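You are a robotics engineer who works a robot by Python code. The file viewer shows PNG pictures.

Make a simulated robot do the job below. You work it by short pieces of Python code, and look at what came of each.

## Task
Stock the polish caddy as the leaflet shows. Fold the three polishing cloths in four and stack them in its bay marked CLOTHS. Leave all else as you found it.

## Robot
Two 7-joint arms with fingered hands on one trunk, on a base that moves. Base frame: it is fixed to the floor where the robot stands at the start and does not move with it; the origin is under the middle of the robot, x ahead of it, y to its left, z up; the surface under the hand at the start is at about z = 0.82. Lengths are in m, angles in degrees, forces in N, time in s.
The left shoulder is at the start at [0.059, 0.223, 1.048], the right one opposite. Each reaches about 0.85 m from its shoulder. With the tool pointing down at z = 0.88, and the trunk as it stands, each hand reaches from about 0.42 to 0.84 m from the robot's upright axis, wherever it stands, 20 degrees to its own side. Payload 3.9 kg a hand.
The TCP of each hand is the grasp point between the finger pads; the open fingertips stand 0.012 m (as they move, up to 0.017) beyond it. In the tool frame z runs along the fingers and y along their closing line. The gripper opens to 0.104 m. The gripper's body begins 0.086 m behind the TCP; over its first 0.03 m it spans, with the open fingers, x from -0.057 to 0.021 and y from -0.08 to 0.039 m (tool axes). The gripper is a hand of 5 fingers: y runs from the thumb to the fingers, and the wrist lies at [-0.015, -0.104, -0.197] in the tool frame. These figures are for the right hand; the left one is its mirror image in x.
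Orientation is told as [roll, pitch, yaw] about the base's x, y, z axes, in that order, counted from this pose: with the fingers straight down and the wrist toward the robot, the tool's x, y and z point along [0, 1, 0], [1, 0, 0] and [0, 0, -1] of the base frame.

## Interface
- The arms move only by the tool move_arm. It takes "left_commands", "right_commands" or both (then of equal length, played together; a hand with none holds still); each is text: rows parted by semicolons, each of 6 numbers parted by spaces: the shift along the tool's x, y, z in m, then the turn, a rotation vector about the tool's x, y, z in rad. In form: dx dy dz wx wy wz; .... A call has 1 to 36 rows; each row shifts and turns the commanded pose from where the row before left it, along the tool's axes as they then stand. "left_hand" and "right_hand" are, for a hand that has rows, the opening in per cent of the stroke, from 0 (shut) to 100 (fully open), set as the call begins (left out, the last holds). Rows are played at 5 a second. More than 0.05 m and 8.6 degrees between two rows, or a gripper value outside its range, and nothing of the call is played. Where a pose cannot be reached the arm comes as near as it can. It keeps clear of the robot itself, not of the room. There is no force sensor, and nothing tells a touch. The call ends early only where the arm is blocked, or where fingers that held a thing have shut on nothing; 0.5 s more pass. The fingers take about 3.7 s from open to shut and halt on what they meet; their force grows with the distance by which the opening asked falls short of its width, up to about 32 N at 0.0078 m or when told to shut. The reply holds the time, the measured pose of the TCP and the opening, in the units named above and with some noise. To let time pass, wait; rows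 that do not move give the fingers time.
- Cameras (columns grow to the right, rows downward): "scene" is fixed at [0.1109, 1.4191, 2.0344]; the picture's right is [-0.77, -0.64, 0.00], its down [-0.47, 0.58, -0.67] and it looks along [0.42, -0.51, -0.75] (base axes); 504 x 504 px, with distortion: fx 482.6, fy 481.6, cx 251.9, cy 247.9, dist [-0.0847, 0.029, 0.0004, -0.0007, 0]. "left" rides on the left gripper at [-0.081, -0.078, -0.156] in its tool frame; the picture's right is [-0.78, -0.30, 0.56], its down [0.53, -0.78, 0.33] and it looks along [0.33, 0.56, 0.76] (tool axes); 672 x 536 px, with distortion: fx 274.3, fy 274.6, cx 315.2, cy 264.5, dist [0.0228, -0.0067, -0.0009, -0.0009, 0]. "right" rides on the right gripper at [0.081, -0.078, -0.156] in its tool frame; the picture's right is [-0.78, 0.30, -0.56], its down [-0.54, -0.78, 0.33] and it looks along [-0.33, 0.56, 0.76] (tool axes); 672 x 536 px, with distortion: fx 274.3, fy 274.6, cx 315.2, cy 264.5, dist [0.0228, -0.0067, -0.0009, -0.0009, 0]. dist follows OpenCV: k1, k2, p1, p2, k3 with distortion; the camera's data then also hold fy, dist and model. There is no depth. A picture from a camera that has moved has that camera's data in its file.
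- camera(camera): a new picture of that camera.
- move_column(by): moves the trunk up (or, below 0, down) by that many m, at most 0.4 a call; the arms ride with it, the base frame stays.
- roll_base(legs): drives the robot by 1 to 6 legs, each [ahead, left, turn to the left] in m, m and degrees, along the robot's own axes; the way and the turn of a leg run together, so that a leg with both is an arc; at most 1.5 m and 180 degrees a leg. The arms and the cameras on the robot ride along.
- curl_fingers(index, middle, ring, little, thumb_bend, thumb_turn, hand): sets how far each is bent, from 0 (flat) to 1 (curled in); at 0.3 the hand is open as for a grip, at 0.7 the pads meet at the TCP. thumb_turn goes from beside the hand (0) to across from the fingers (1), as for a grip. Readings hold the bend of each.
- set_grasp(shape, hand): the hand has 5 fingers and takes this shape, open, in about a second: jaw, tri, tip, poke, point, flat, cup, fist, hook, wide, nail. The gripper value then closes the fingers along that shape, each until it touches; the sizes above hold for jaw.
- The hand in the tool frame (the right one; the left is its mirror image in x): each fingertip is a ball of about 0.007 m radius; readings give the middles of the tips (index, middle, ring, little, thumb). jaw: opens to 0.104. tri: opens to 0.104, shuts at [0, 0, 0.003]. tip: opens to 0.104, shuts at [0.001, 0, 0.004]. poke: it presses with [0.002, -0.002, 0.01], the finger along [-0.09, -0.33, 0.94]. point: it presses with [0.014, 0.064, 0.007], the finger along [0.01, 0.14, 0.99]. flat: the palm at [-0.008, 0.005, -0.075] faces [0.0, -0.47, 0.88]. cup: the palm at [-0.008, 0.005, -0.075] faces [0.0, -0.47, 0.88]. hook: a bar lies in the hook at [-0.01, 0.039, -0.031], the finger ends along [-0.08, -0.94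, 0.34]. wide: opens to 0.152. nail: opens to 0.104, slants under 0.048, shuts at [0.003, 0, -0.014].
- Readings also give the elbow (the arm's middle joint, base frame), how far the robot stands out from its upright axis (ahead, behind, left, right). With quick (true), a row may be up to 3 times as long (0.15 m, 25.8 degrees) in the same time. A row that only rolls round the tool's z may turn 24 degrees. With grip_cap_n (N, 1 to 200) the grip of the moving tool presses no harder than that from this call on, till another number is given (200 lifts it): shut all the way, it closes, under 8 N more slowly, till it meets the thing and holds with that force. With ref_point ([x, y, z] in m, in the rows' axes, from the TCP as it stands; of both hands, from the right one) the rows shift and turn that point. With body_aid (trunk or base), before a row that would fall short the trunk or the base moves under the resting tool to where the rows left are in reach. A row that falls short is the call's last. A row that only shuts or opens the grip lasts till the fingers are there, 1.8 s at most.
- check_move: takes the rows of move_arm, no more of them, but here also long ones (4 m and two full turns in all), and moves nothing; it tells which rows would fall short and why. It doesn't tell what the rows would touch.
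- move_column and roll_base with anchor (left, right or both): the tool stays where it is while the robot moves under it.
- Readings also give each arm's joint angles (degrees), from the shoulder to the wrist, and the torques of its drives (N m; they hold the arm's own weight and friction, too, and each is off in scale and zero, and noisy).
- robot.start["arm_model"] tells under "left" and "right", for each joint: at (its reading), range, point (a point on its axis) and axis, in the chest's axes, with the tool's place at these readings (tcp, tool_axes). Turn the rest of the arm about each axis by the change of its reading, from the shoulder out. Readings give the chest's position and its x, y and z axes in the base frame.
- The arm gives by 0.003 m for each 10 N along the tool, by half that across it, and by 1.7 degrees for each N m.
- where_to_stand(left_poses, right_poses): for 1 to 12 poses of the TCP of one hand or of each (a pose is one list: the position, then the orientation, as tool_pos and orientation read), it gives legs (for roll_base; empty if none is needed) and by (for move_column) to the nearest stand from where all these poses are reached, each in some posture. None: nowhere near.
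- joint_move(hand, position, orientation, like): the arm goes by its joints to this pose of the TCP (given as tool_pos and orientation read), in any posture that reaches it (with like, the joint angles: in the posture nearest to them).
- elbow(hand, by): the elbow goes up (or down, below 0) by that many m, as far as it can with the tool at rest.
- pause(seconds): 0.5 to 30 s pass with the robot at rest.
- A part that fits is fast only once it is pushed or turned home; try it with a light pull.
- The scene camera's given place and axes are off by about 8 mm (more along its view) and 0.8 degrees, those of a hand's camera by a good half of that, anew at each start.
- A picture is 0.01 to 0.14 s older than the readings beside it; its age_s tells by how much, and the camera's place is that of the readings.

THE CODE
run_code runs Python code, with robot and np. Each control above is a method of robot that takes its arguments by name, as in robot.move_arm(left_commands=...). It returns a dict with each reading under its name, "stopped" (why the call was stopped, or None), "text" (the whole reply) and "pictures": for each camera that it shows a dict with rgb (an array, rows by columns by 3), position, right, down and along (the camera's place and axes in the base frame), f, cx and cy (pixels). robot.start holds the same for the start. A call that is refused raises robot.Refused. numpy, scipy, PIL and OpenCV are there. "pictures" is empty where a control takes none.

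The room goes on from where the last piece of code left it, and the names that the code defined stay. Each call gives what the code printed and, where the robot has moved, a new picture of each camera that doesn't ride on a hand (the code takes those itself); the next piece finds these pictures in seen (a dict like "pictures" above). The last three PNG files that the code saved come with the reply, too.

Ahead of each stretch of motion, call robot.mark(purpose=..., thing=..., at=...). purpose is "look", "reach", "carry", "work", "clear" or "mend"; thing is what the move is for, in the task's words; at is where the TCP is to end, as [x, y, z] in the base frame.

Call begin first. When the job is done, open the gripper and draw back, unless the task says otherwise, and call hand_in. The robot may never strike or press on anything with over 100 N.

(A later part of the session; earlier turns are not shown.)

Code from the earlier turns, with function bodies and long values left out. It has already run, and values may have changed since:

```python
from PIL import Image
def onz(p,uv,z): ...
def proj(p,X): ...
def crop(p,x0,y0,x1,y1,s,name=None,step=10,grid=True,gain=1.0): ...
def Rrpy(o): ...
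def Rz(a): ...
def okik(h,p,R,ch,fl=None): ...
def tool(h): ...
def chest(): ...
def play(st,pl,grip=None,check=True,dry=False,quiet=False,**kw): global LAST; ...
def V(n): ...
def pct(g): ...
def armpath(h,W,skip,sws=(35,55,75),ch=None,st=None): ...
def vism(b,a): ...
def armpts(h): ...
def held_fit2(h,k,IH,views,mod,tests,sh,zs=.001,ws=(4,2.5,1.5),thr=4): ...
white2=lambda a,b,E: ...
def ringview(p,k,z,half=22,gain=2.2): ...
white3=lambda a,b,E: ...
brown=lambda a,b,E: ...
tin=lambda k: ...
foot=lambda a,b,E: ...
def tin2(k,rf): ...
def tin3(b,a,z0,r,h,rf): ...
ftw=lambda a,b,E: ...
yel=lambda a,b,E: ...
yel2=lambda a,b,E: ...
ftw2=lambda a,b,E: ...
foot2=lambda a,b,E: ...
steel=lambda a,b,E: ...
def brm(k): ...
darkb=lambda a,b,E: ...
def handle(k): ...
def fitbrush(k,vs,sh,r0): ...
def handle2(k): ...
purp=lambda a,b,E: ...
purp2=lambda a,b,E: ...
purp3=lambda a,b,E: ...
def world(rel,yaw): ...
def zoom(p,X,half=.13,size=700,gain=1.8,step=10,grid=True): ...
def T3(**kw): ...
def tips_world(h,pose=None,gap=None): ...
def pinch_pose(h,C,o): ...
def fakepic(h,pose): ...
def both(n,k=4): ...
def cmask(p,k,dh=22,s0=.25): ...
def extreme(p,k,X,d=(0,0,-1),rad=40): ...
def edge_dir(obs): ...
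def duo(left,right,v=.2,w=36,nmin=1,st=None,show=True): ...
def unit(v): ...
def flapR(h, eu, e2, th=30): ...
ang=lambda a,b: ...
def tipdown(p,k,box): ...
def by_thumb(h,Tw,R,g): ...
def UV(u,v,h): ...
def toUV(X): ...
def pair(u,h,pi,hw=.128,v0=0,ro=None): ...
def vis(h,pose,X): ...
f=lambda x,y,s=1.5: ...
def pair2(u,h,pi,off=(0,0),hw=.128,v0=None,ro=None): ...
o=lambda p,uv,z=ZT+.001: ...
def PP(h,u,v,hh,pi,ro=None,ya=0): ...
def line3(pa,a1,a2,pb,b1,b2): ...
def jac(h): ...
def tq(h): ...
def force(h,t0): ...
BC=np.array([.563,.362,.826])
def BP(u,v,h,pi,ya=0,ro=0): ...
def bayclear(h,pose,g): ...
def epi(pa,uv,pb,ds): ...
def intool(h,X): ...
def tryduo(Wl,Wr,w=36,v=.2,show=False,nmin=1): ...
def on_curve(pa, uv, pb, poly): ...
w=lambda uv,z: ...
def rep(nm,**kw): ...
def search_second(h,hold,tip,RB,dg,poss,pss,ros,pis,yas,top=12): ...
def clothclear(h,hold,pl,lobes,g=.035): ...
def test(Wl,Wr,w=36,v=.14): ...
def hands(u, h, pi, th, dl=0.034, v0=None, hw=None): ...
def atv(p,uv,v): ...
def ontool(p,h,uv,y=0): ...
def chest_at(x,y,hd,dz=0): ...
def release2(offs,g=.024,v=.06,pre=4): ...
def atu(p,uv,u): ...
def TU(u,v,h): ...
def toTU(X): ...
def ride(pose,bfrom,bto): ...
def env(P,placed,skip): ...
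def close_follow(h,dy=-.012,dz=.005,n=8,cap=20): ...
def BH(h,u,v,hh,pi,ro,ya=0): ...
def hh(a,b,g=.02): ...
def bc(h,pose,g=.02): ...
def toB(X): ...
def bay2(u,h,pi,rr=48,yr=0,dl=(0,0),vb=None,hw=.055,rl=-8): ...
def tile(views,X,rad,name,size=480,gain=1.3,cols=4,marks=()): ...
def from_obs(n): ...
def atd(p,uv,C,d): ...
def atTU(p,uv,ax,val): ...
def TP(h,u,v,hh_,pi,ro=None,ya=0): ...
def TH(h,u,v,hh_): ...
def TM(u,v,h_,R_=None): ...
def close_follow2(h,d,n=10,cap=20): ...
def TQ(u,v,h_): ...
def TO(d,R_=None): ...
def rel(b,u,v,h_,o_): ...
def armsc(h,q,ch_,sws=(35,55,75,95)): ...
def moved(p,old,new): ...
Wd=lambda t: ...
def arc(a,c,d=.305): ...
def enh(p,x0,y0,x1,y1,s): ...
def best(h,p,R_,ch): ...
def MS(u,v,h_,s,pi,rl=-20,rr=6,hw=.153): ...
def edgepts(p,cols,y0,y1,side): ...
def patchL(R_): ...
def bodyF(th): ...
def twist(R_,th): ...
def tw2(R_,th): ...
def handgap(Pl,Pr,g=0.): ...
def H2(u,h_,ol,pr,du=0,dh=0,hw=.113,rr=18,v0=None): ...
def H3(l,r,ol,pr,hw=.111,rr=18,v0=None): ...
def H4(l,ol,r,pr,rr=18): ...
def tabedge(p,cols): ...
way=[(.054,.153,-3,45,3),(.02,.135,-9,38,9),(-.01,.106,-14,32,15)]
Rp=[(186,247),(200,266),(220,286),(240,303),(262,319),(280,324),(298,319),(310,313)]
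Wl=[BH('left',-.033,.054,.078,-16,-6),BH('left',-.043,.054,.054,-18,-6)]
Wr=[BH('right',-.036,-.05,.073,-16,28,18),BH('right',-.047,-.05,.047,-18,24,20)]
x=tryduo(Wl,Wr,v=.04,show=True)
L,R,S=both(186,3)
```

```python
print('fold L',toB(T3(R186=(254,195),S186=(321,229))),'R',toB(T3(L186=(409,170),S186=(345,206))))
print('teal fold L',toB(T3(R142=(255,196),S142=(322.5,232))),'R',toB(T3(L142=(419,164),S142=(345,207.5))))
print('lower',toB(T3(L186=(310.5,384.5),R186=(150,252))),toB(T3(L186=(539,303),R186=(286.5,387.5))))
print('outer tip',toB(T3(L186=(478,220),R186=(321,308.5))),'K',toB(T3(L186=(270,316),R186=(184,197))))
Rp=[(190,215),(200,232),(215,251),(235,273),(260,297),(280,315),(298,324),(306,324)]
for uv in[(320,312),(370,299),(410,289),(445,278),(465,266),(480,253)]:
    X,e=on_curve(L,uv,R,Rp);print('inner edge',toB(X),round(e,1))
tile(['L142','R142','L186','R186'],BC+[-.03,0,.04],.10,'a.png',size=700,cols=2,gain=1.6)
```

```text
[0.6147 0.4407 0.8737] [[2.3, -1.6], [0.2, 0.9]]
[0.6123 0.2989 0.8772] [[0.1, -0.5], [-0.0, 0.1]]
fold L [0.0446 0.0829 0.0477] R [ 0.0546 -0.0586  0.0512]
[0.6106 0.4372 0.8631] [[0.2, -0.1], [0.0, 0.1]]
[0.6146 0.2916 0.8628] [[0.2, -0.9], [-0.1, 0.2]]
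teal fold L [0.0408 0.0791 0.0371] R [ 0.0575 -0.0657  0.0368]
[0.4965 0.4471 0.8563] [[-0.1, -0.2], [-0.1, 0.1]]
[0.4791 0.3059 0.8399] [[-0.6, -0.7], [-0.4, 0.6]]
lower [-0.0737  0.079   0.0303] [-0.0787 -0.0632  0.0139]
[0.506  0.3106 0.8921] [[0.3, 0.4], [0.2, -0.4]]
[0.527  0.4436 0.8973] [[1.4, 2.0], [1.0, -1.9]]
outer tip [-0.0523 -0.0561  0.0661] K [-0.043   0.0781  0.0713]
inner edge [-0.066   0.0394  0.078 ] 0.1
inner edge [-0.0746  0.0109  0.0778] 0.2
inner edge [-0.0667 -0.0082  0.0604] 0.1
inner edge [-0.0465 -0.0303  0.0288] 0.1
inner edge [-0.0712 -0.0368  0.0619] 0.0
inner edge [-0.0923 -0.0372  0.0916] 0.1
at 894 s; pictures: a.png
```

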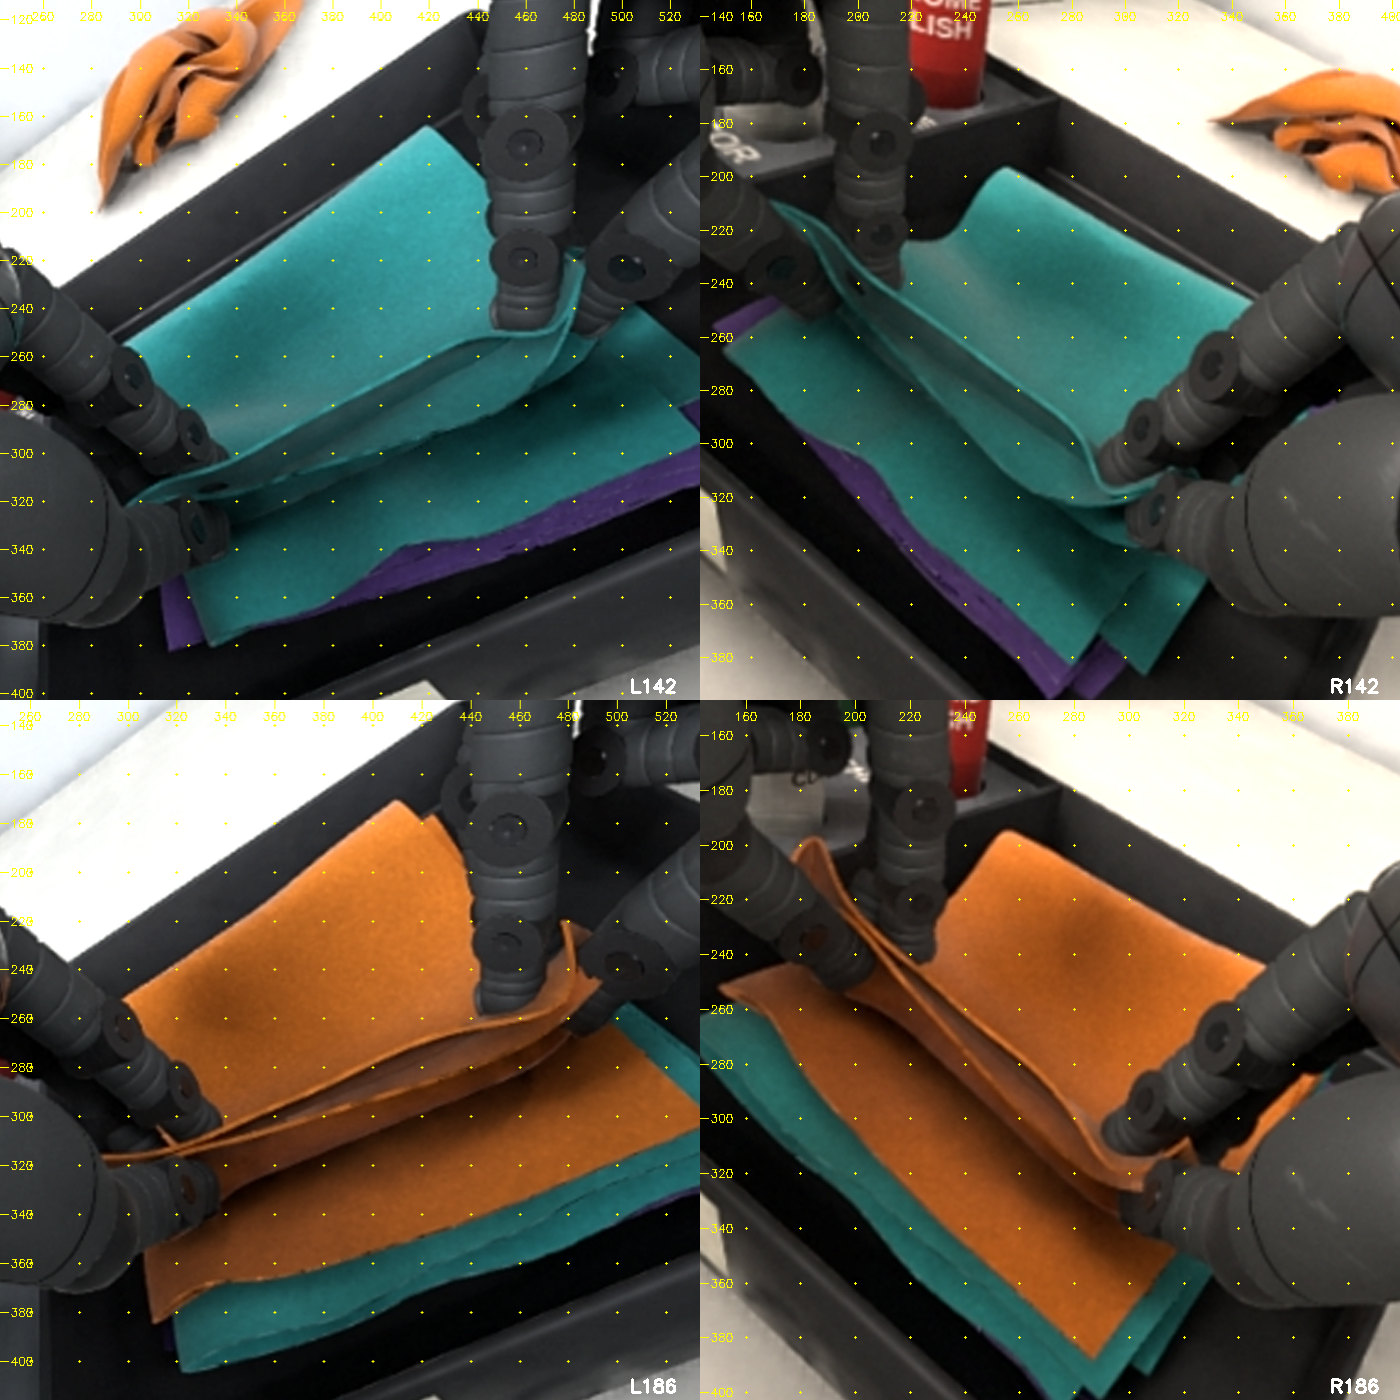

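```python
st,pl=release2({'left':[(.005,0,.002),(-.011,-.002,.014),(-.03,-.004,.04),(-.045,-.005,.12)],'right':[(.004,0,.002),(-.012,-.002,.014),(-.03,-.006,.04),(-.048,-.02,.12)]},v=.07)
print(min(bc('left',q,.024)[1] for q in pl['left']),min(bc('right',q,.024)[1] for q in pl['right']),min(hh(a,b,.024) for a,b in zip(pl['left'],pl['right'])))
robot.mark(purpose='clear',thing='orange polishing cloth, folded in four in the bay',at=pl['left'][-1][0].round(3).tolist())
play(st,pl,{'left':pct(.024),'right':pct(.024)})
L,R,S=both(187,3)
tile(['L187','R187'],BC+[0,0,.03],.135,'a.png',size=940,cols=2,gain=1.5)
tile(['S187'],BC+[0,0,.03],.15,'b.png',size=800,cols=1,gain=1.5)
```

```text
21 23 20
t 898.6 stopped: None base [-0.0368, 0.47, -5.2] chest [-0.0549, 0.4709, 1.178]
  left [0.4792 0.4224 1.0023] [ -5.6 -17.9  -5. ] gap 0.0251 q [81.9, 23.0, -82.6, 111.7, 27.8, -87.5, 86.8] el [0.317, 0.772, 1.125]
  right [0.4629 0.2972 0.9953] [ 23.4 -17.8  14.8] gap 0.0251 q [37.8, 37.4, -23.7, 112.3, 57.9, -64.6, 23.9] el [0.114, 0.039, 0.972]
  NOTE ["left joints allow a turn about the tool's z of: [230.0, -100.0]", "right joints allow a turn about the tool's z of: [140.0, -190.0]"]
at 899 s; pictures: scene, a.png, b.png
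```

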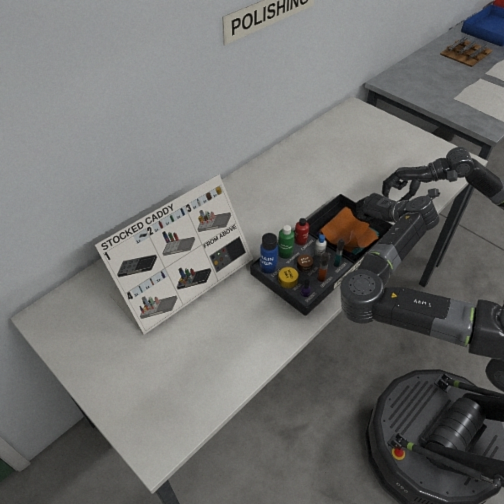

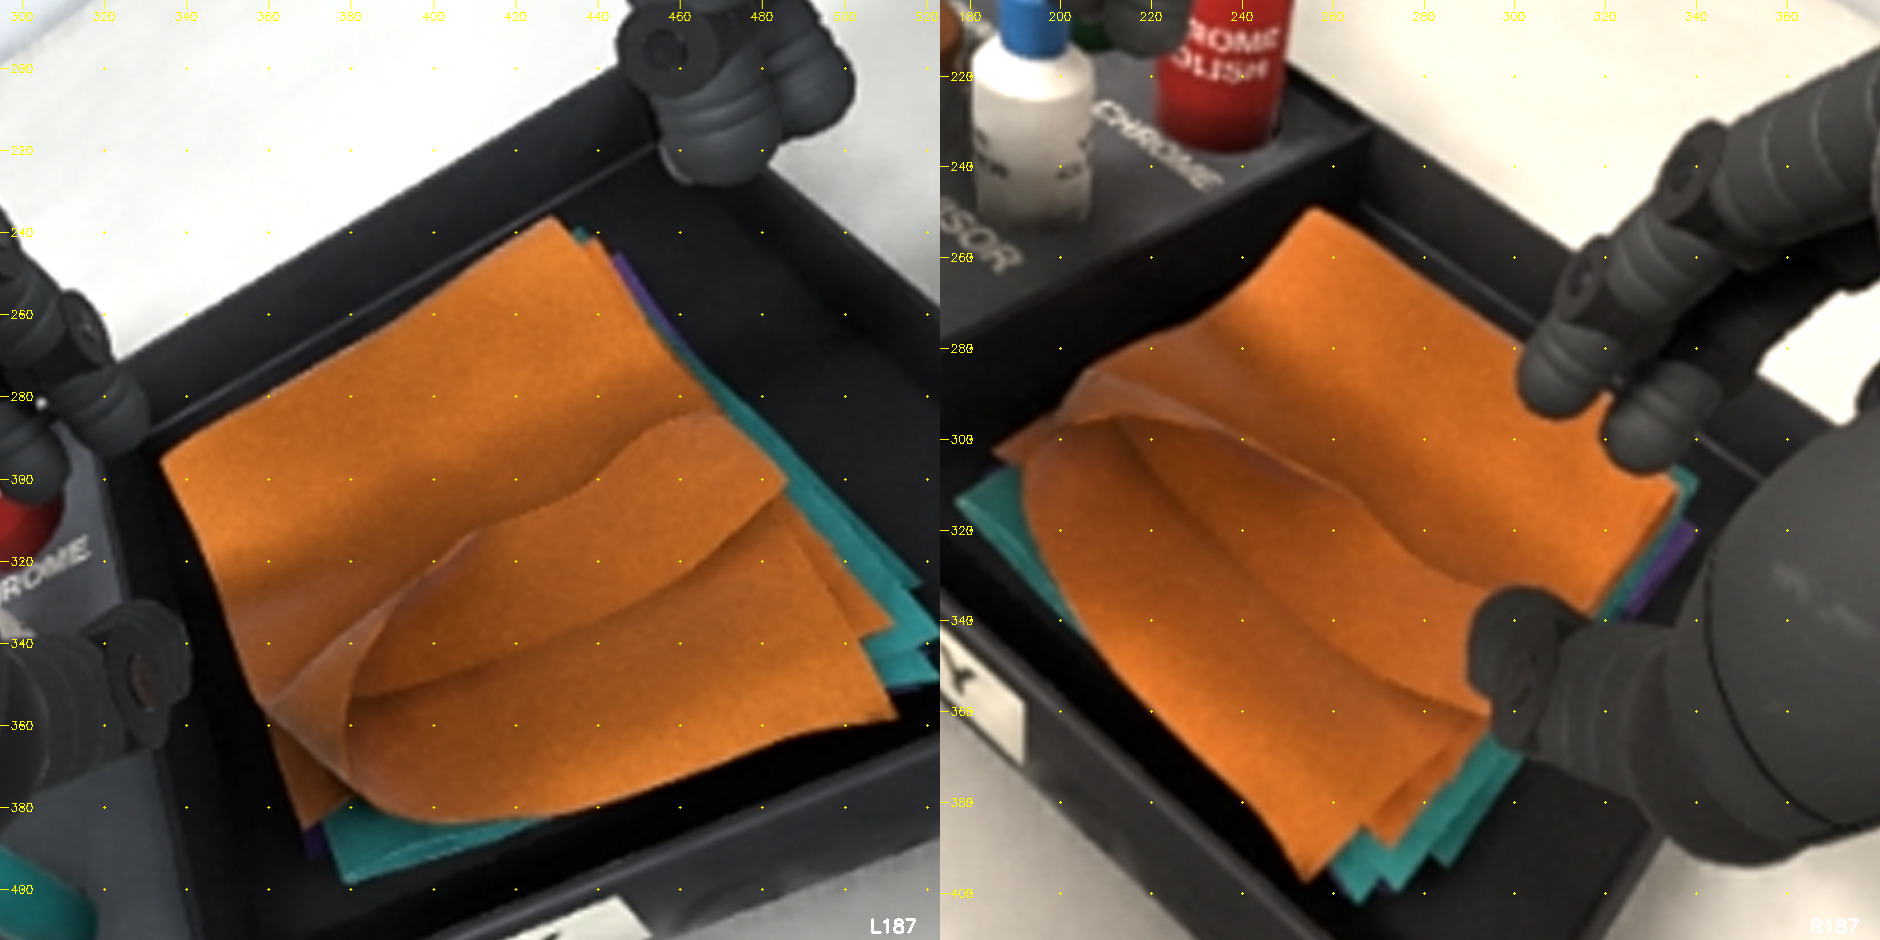

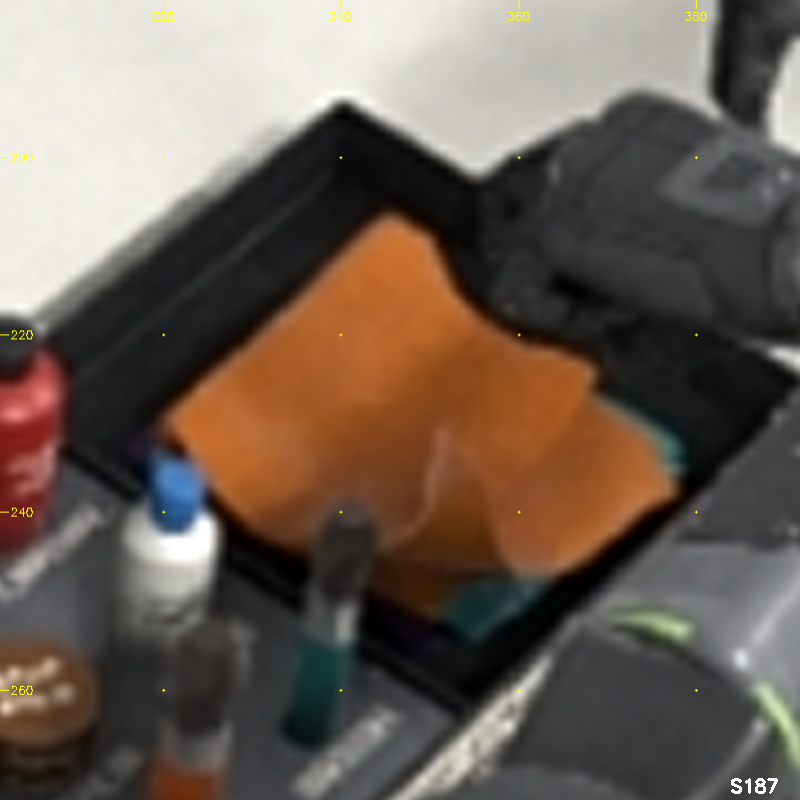

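```python
Image.fromarray(enh(L,325,225,530,410,8)).save('a.png')
Image.fromarray(enh(R,170,240,350,410,9)).save('b.png')
crop(S,315,195,390,265,18,'c.png',gain=1.7,step=5)
```

```text
at 899 s; pictures: a.png, b.png, c.png
```

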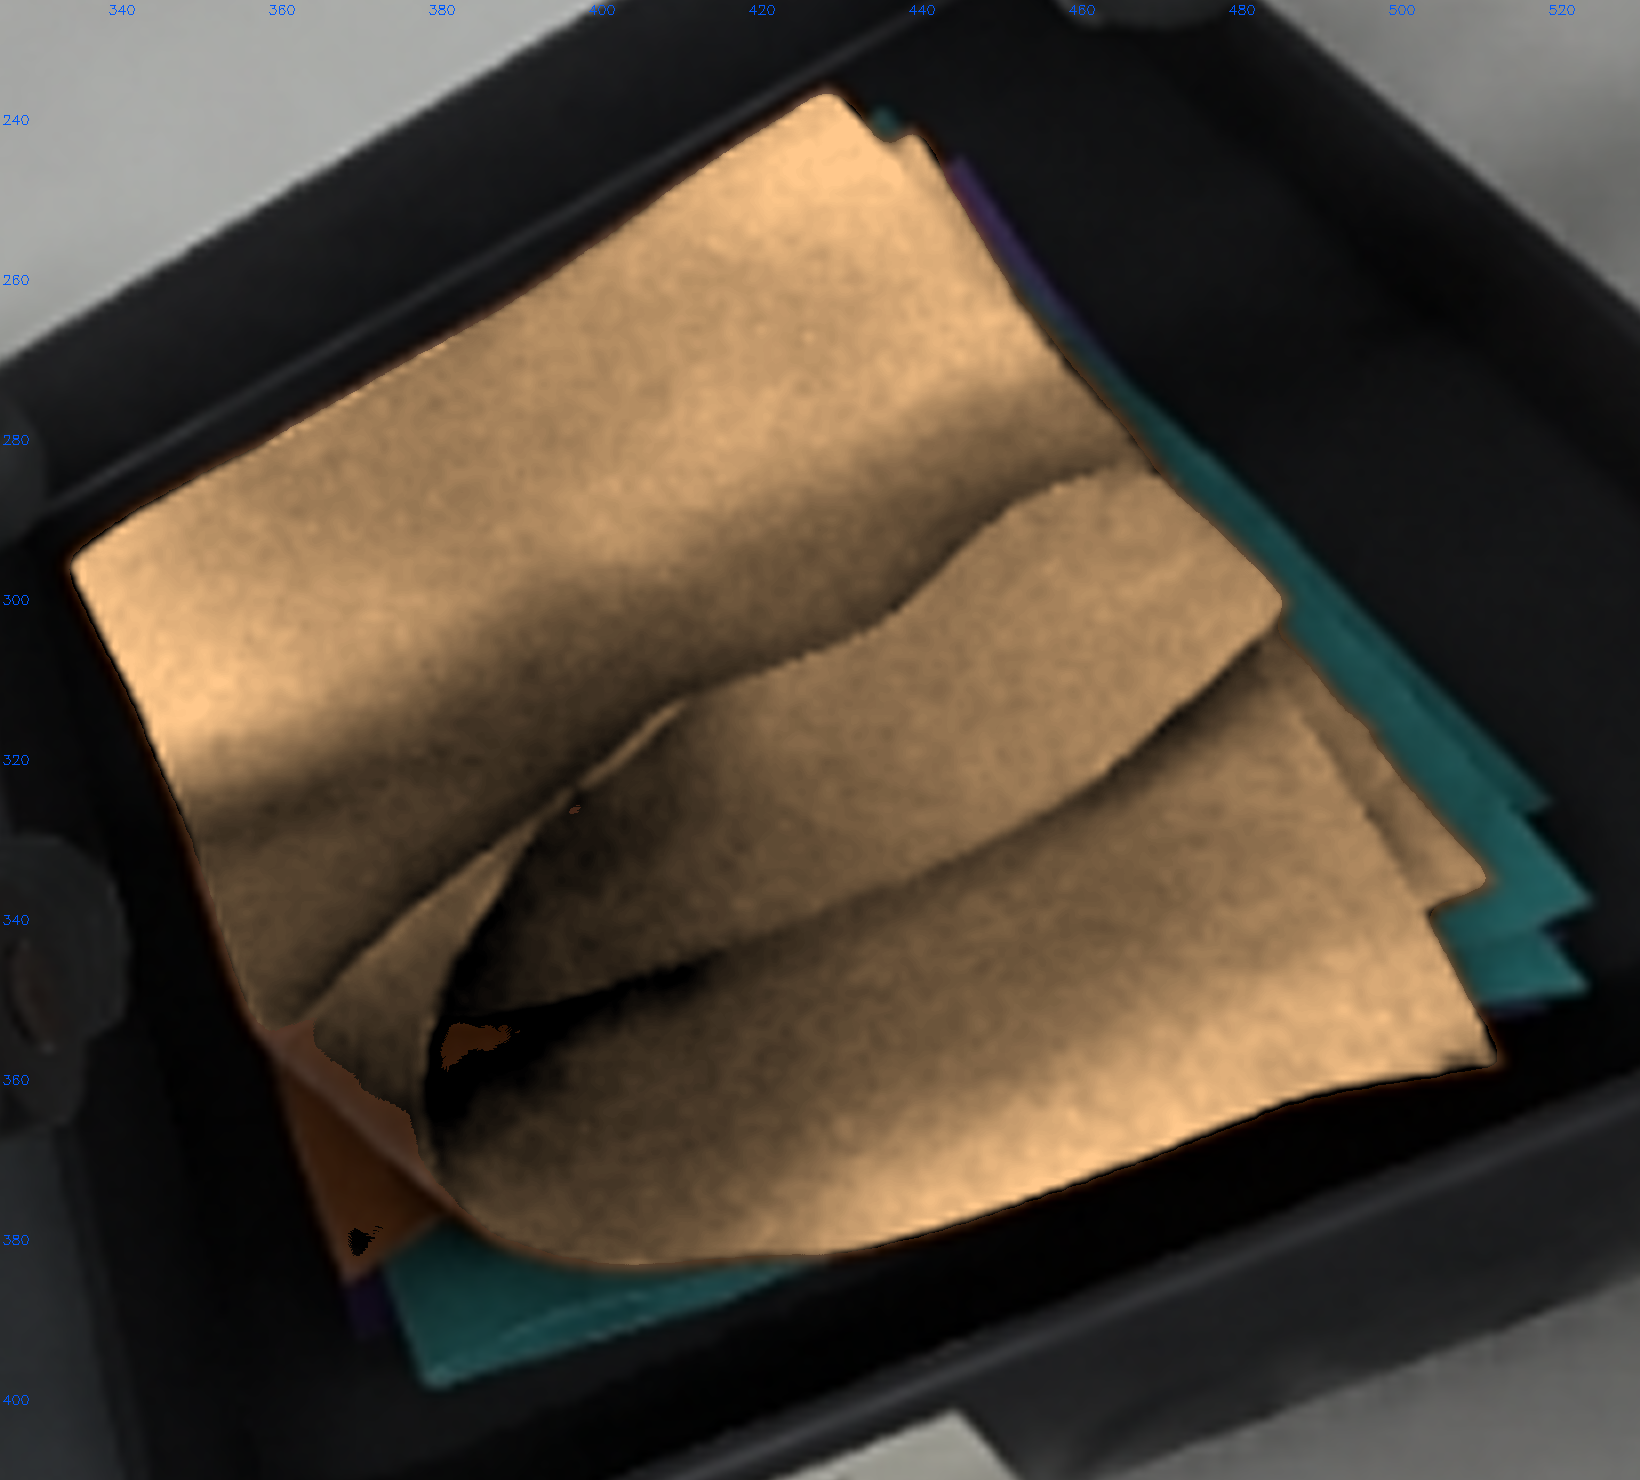

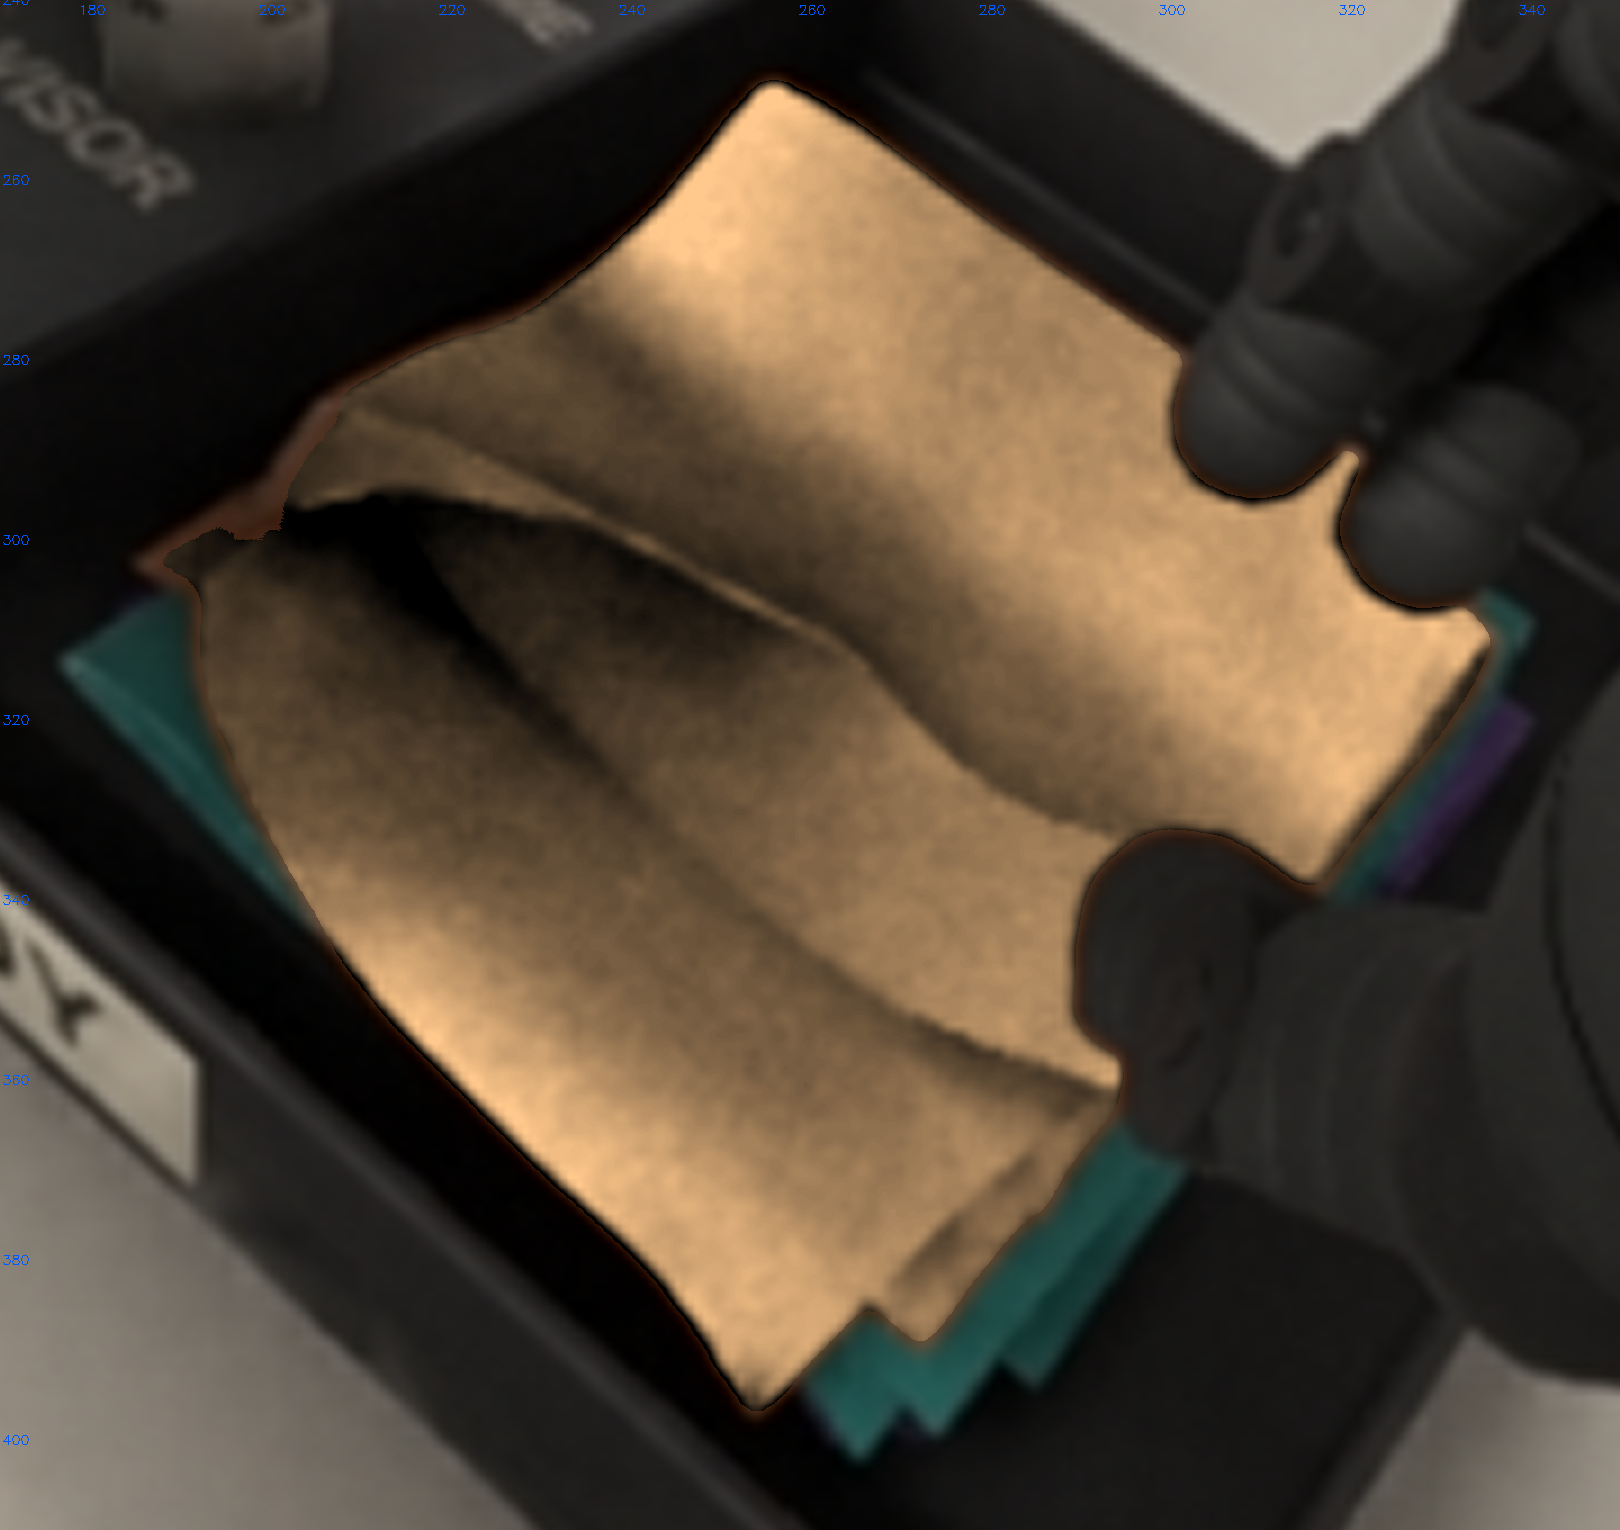

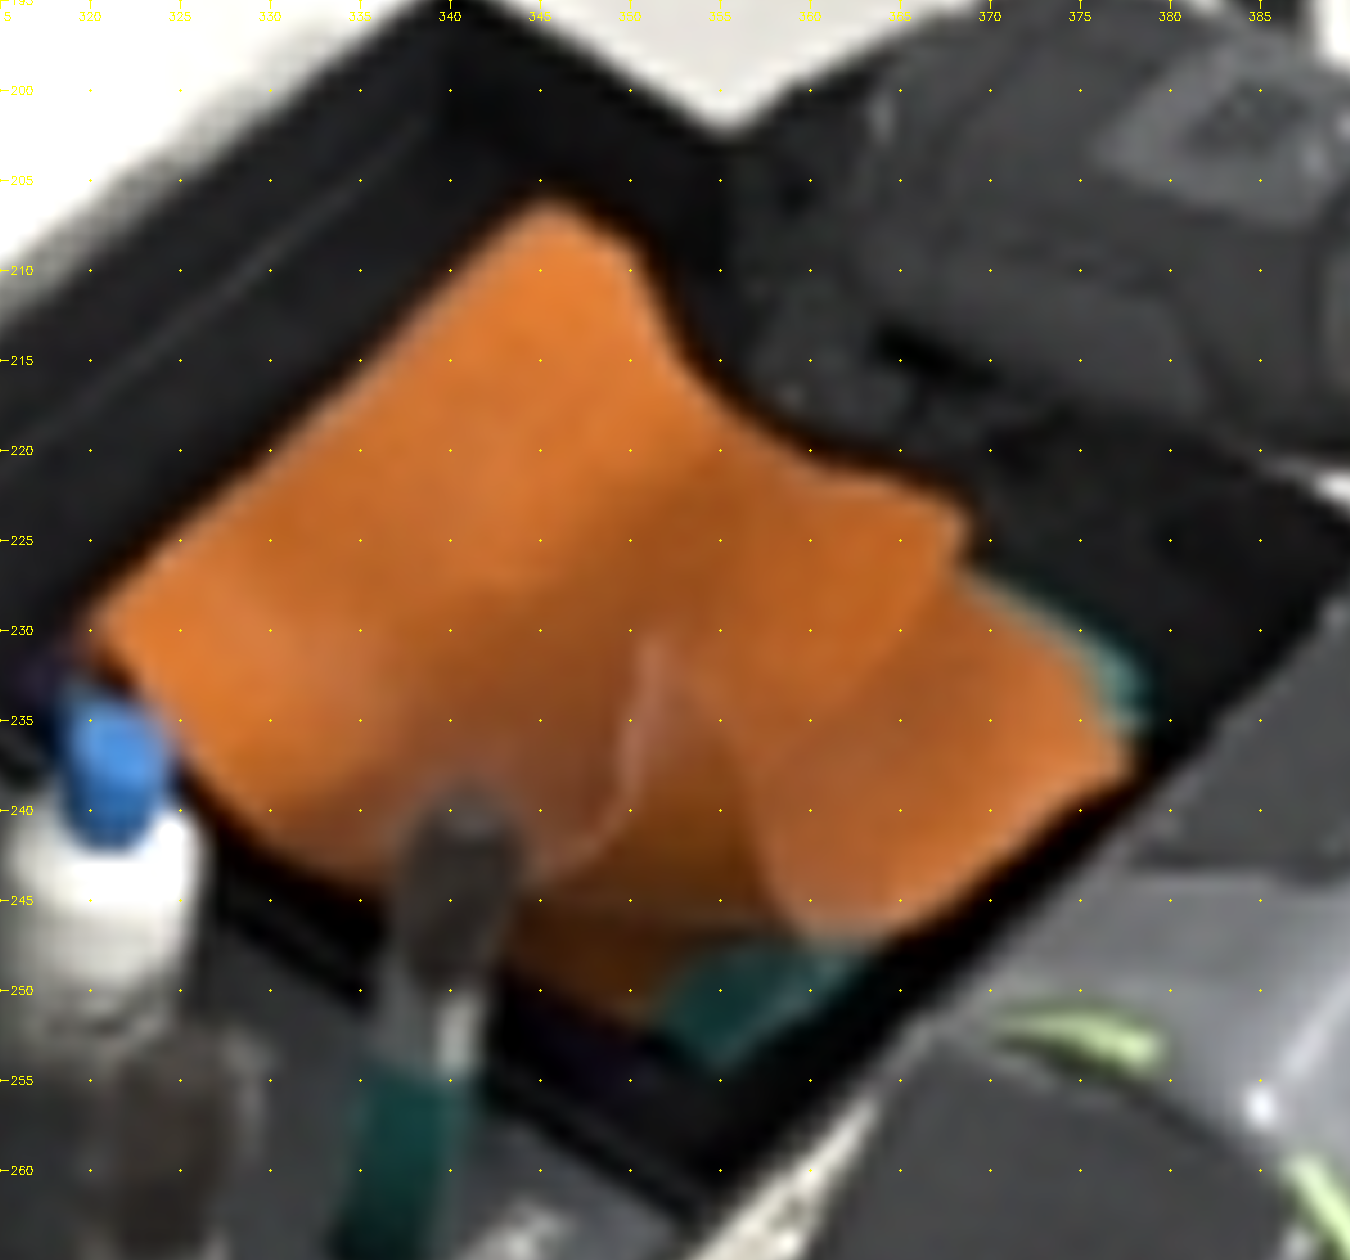

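```python
Rh=[(293,332.5),(280,328),(270,319),(263,312),(250,305),(235,298),(213,295),(203,296),(196,300),(192,308),(192,318),(197,330),(205,345),(220,362),(240,380),(253,396)]
HEM=[]
for uv in[(452,288),(436,302),(422,308),(410,313),(400,321),(392,328),(385,338),(380,348),(378,358),(379,368),(384,377),(392,382),(405,383),(430,381),(460,372),(490,362)]:
    X,e=on_curve(L,uv,R,Rh);HEM.append(X);print(uv,toB(X),round(e,1),proj(S,X).round(1))
print('inner corner',toB(T3(L187=(512,358),R187=(253.5,396.5))),'lower corner',toB(T3(L187=(511,335),R187=(273,389))))
print('flap corner',toB(T3(L187=(468,283),S187=(360,221))),'flap fold end',toB(T3(L187=(485,301),S187=(368.5,223.5))))
Rf=[(215,298),(222,309),(238,326),(255,342),(272,353),(293,361)]
for uv in[(390,351),(415,343),(440,334),(462,323)]:
    X,e=on_curve(L,uv,R,Rf);print('fold',uv,toB(X),round(e,1))
print('left base',toB(T3(L187=(358,354),R187=(207,284))),'far L',toB(T3(L187=(334,296),R187=(255,249))),'far R',toB(T3(L187=(428,236),R187=(335,310))))
print(toB(tool('left')[0]),toB(tool('right')[0]))
```

```text
(452, 288) [-0.0262 -0.0429  0.0462] 1.2 [361.4 221.3]
(436, 302) [-0.0446 -0.0214  0.0633] 0.0 [363.1 223.9]
(422, 308) [ 0.042  -0.0053 -0.0593] 0.0 [334.2 238. ]
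(410, 313) [ 0.1269  0.0216 -0.1782] 0.0 [307.8 251.4]
(400, 321) [ 0.1417  0.0498 -0.2087] 0.0 [299.3 258.7]
(392, 328) [-0.0367  0.0302  0.0452] 0.1 [350.9 234.7]
(385, 338) [-0.0493  0.0395  0.0538] 0.1 [352.7 236.4]
(380, 348) [-0.0602  0.0469  0.0588] 0.1 [354.3 238.3]
(378, 358) [-0.0712  0.0512  0.0628] 0.1 [356.6 240. ]
(379, 368) [-0.0794  0.0541  0.0607] 0.1 [358.  242.2]
(384, 377) [-0.084   0.0551  0.0505] 0.1 [358.5 245.3]
(392, 382) [-0.0871  0.0516  0.0418] 0.1 [359.4 247. ]
(405, 383) [-0.0923  0.0406  0.0409] 0.0 [362.7 246.2]
(430, 381) [-0.1012  0.0186  0.0457] 0.1 [369.3 243. ]
(460, 372) [-0.1172 -0.0077  0.0779] 0.1 [380.  234.4]
(490, 362) [-0.1262 -0.0275  0.0964] 0.1 [387.1 228.6]
[0.4641 0.3189 0.8365] [[-0.1, -0.1], [-0.1, 0.1]]
[0.4798 0.3064 0.8413] [[-0.2, -0.3], [-0.2, 0.2]]
inner corner [-0.0948 -0.0515  0.0105] lower corner [-0.078  -0.0627  0.0153]
[0.5459 0.3008 0.8482] [[-0.2, -0.6], [0.1, 0.2]]
[0.5123 0.3044 0.8595] [[-0.7, -1.7], [0.2, 0.4]]
flap corner [-0.0117 -0.0624  0.0222] flap fold end [-0.0455 -0.0618  0.0335]
fold (390, 351) [-0.0545  0.0433  0.0365] 0.0
fold (415, 343) [-0.0629  0.0156  0.0448] 0.0
fold (440, 334) [-0.0336 -0.0086 -0.0113] 0.0
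fold (462, 323) [-0.1014 -0.0262  0.11  ] 0.0
[0.5224 0.441  0.8716] [[0.1, 0.1], [0.1, -0.1]]
[0.6147 0.4412 0.8748] [[-0.1, -0.1], [-0.1, 0.1]]
[0.6153 0.2978 0.8635] [[3.6, 4.0], [2.1, -4.4]]
left base [-0.0473  0.0751  0.0456] far L [0.0446 0.0834 0.0488] far R [ 0.0577 -0.0594  0.0375]
[-0.0888  0.0529  0.1763] [-0.0941 -0.0732  0.1693]
at 899 s; pictures: none, as the robot has not moved
```

```python
print('valley left',toB(T3(L187=(349,327),R187=(230,274))))
gF=.05
def BI(u,v,h_,pi,ro,ya=0,g=None):
    g=gF if g is None else g;R_=Rrpy([ro,pi,-5+ya]);return BC+Rz(-5)@np.array([u,v,h_])-R_@np.array([-.008,g/2+.007,.004]),R_
Wl=[BI(-.012,.032,.085,8,8)];Wr=[BH('right',-.085,-.15,.15,-14,40,20)]
x=tryduo(Wl,Wr,v=.1,w=30,show=True)
print([bc('left',q,gF) for q in x[1]['left']]);armpath('left',Wl,None)
for t in[(-.012,.032,.044),(-.05,.028,.046),(-.072,.012,.047),(-.075,-.03,.04),(-.078,-.065,.036)]:
    P=BI(*t,8,8);print(t,bayclear('left',P,gF),hh(P,Wr[0],gF),round(okik('left',*P,chest(),0)),toB(tips_world('left',P,gF)).round(3).tolist())
print(vis('right',Wr[0],BC+Rz(-5)@np.array([-.04,.03,.045])),vis('right',Wr[0],BC+Rz(-5)@np.array([-.04,-.06,.03])))
```

```text
[0.5671 0.442  0.859 ] [[1.0, 1.6], [1.0, -1.4]]
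valley left [-0.0029  0.0801  0.033 ]
dist [131, 142, 155, 170, 186, 198, 205]
clear 44 rows 7
{'left': [30, 30, 30, 30, 30, 30, 30], 'right': [30, 30, 30, 30, 30, 30, 30]}
ok rows 7 dist 0.131 0.205
[('items', 64), ('items', 58), ('items', 53), ('items', 53), ('items', 56), ('items', 62), ('front', 60)]
arm {35: (105, 14), 55: (108, 18), 75: (118, 26)}
(-0.012, 0.032, 0.044) {'front': 30, 'back': 90, 'right': 129, 'deck': 49, 'floor': 36, 'items': 51} 63 29 [[-0.012, 0.032, 0.043], [-0.012, 0.049, 0.046], [-0.075, 0.04, 0.056]]
(-0.05, 0.028, 0.046) {'front': 12, 'back': 126, 'right': 126, 'deck': 53, 'floor': 38, 'items': 60} 85 30 [[-0.05, 0.028, 0.045], [-0.05, 0.045, 0.048], [-0.113, 0.036, 0.058]]
(-0.072, 0.012, 0.047) {'front': 21, 'back': 148, 'right': 111, 'deck': 64, 'floor': 39, 'items': 75} 80 30 [[-0.072, 0.012, 0.046], [-0.072, 0.029, 0.049], [-0.135, 0.02, 0.059]]
(-0.075, -0.03, 0.04) {'front': 19, 'back': 149, 'right': 69, 'deck': 95, 'floor': 32, 'items': 117} 48 23 [[-0.075, -0.03, 0.039], [-0.075, -0.013, 0.042], [-0.138, -0.022, 0.052]]
(-0.078, -0.065, 0.036) {'front': 20, 'back': 151, 'right': 35, 'deck': 125, 'floor': 28, 'items': 152} 26 16 [[-0.078, -0.066, 0.035], [-0.078, -0.048, 0.038], [-0.141, -0.057, 0.048]]
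([226, 280], 'ok') ([276, 321], 'hand')
at 899 s; pictures: scene
```

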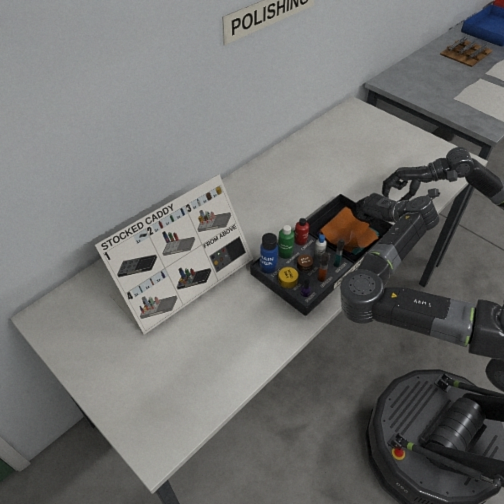

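```python
gF=.066
Wl=[BI(-.008,.034,.082,16,8)];Wr=[BH('right',-.08,-.185,.15,-14,40,22)]
x=tryduo(Wl,Wr,v=.1,w=30,show=True)
print([bc('left',q,gF) for q in x[1]['left']]);armpath('left',Wl,None)
for t in[(-.012,.032,.044),(-.05,.028,.046),(-.072,.012,.047),(-.075,-.03,.04),(-.078,-.065,.036)]:
    P=BI(*t,16,8);print(t,bayclear('left',P,gF),hh(P,Wr[0],gF),round(okik('left',*P,chest(),0)),toB(tips_world('left',P,gF)).round(3).tolist())
robot.mark(purpose='mend',thing='orange polishing cloth: turn its flopped hem forward',at=Wl[-1][0].round(3).tolist())
play(*x,{'left':pct(gF)})
L,R,S=both(188,3)
tile(['L188','R188'],BC+[-.03,0,.03],.11,'a.png',size=940,cols=2,gain=1.6)
print(toB(tips_world('left')))
```

```text
dist [133, 146, 163, 180, 198, 216, 230, 238]
clear 45 rows 8
{'left': [30, 30, 30, 30, 30, 30, 29, 27], 'right': [30, 30, 30, 30, 30, 30, 30, 30]}
ok rows 8 dist 0.133 0.238
[('items', 65), ('items', 59), ('items', 54), ('items', 53), ('items', 53), ('items', 57), ('items', 61), ('items', 59)]
arm {35: (104, 12), 55: (110, 17), 75: (121, 25)}
(-0.012, 0.032, 0.044) {'front': 29, 'back': 90, 'right': 129, 'deck': 50, 'floor': 36, 'items': 52} 90 27 [[-0.012, 0.032, 0.043], [-0.011, 0.049, 0.046], [-0.088, 0.04, 0.069]]
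(-0.05, 0.028, 0.046) {'front': 27, 'back': 126, 'right': 126, 'deck': 54, 'floor': 38, 'items': 59} 106 30 [[-0.05, 0.028, 0.045], [-0.049, 0.045, 0.048], [-0.126, 0.036, 0.071]]
(-0.072, 0.012, 0.047) {'front': 30, 'back': 148, 'right': 111, 'deck': 66, 'floor': 39, 'items': 75} 110 29 [[-0.072, 0.012, 0.046], [-0.071, 0.029, 0.049], [-0.148, 0.02, 0.072]]
(-0.075, -0.03, 0.04) {'front': 26, 'back': 148, 'right': 69, 'deck': 96, 'floor': 32, 'items': 117} 77 22 [[-0.075, -0.03, 0.039], [-0.074, -0.013, 0.042], [-0.151, -0.022, 0.065]]
(-0.078, -0.065, 0.036) {'front': 23, 'back': 150, 'right': 34, 'deck': 126, 'floor': 28, 'items': 152} 50 15 [[-0.078, -0.066, 0.035], [-0.077, -0.048, 0.038], [-0.154, -0.057, 0.061]]
t 900.6 stopped: None base [-0.0368, 0.47, -5.2] chest [-0.0544, 0.4697, 1.1778]
  left [0.5218 0.4072 0.925 ] [ 7.9 16.1 -4.9] gap 0.0633 q [83.5, 4.2, -81.3, 64.9, 57.3, -88.4, 56.1] el [0.328, 0.665, 1.131]
  right [0.467  0.1826 0.9792] [ 39.8 -14.2  17.3] gap 0.0251 q [35.6, 43.0, -12.1, 87.8, 93.5, -69.0, -4.4] el [0.093, 0.013, 0.985]
  NOTE ["left joints allow a turn about the tool's z of: [80.0, -50.0]", "right joints allow a turn about the tool's z of: [170.0, -80.0]"]
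[[-0.0088  0.0329  0.0828]
 [-0.0067  0.0504  0.0859]
 [-0.0851  0.0418  0.1075]]
at 901 s; pictures: scene, a.png
```

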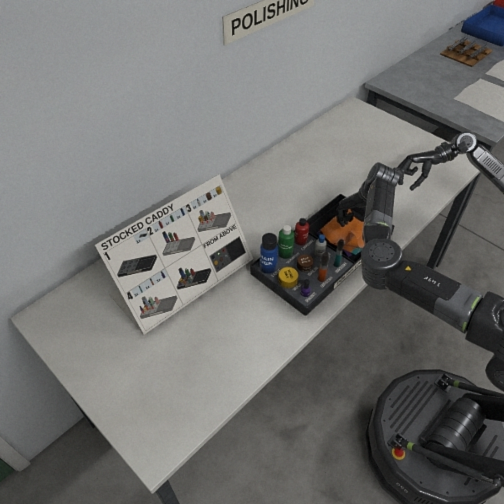

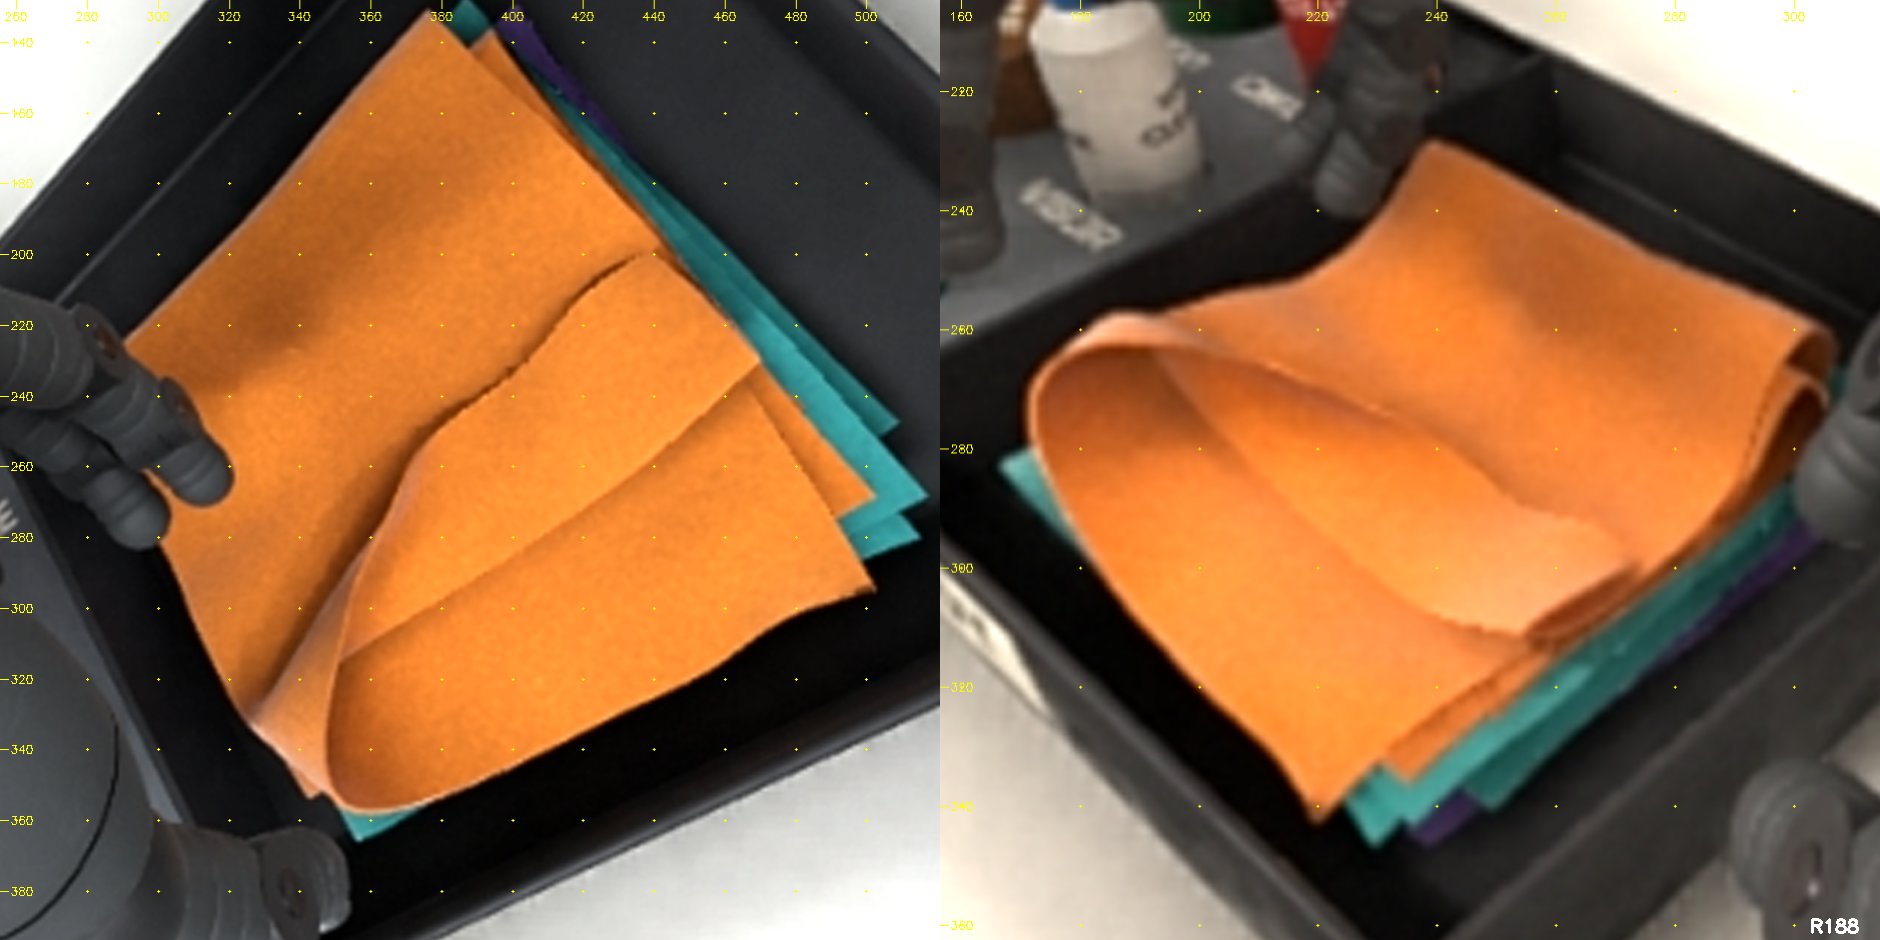

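```python
L7=V('L187')
h7=[(468,283),(452,288),(436,302),(422,308),(410,313),(400,321),(392,328),(385,338),(380,348),(378,358),(379,368),(384,377),(392,382),(405,383),(430,381),(460,372),(490,362),(512,358)]
for uv in[(437,199.5),(420,209),(403,231),(388,242),(375,253),(368,267),(359,286),(352,308),(348,330),(348,348),(357,356),(380,354),(420,335),(460,315)]:
    X,e=on_curve(L,uv,L7,h7);print(uv,toB(X),round(e,1),proj(R,X).round(1))
f7=[(382,352),(390,351),(415,343),(440,334),(462,323),(485,301)]
for uv in[(353,314),(380,298),(410,281),(440,258),(469,229)]:
    X,e=on_curve(L,uv,L7,f7);print('fold',uv,toB(X),round(e,1),proj(R,X).round(1))
print('corners',toB(T3(L188=(438,199),R188=(274,301))),toB(T3(L188=(502,295),R188=(220,343))),toB(T3(L188=(502,268),R188=(236,336))))
Image.fromarray(enh(L,290,180,510,370,8)).save('a.png')
```

```text
(437, 199.5) [-0.0109 -0.0594  0.0209] 0.2 [274.4 300. ]
(420, 209) [-0.009  -0.0456  0.0223] 0.2 [268.4 293.7]
(403, 231) [-0.0147 -0.0249  0.0211] 0.1 [255.4 289.6]
(388, 242) [-0.0145 -0.0096  0.0213] 0.1 [248.5 284.5]
(375, 253) [-0.0167  0.0039  0.026 ] 0.1 [240.7 278.7]
(368, 267) [-0.0258  0.0123  0.0374] 0.1 [230.3 273.5]
(359, 286) [ 0.0034  0.0991 -0.1397] 0.0 [232.9 313. ]
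(352, 308) [-0.0499  0.0339  0.0591] 0.0 [202.3 263.5]
(348, 330) [-0.0598  0.06    0.034 ] 0.0 [190.3 272.9]
(348, 348) [-0.0738  0.0512  0.0643] 0.1 [177.4 263.7]
(357, 356) [-0.0815  0.0227  0.1089] 0.1 [171.5 247.1]
(380, 354) [-0.0858  0.0026  0.1239] 0.0 [172.7 244.7]
(420, 335) [-0.0867 -0.0191  0.1241] 0.2 [182.7 253.1]
(460, 315) [-0.087  -0.0387  0.1289] 0.1 [191.8 257.4]
fold (353, 314) [-0.0505  0.0486  0.0326] 0.1 [200.9 273.8]
fold (380, 298) [-0.0508  0.0225  0.0249] 0.1 [212.7 286.1]
fold (410, 281) [-0.0522 -0.0061  0.0222] 0.1 [224.6 297.7]
fold (440, 258) [-0.0497 -0.0348  0.0199] 0.1 [239.8 308.2]
fold (469, 229) [-0.0452 -0.0628  0.0295] 0.9 [255.5 312. ]
[0.5464 0.3033 0.8462] [[0.2, 0.8], [0.4, -0.2]]
[0.4642 0.3187 0.8346] [[-0.0, -0.1], [-0.1, 0.0]]
[0.4794 0.306  0.8414] [[-0.1, -0.4], [-0.2, 0.1]]
corners [-0.0115 -0.0599  0.0202] [-0.0947 -0.0518  0.0086] [-0.0784 -0.0631  0.0154]
at 901 s; pictures: a.png
```

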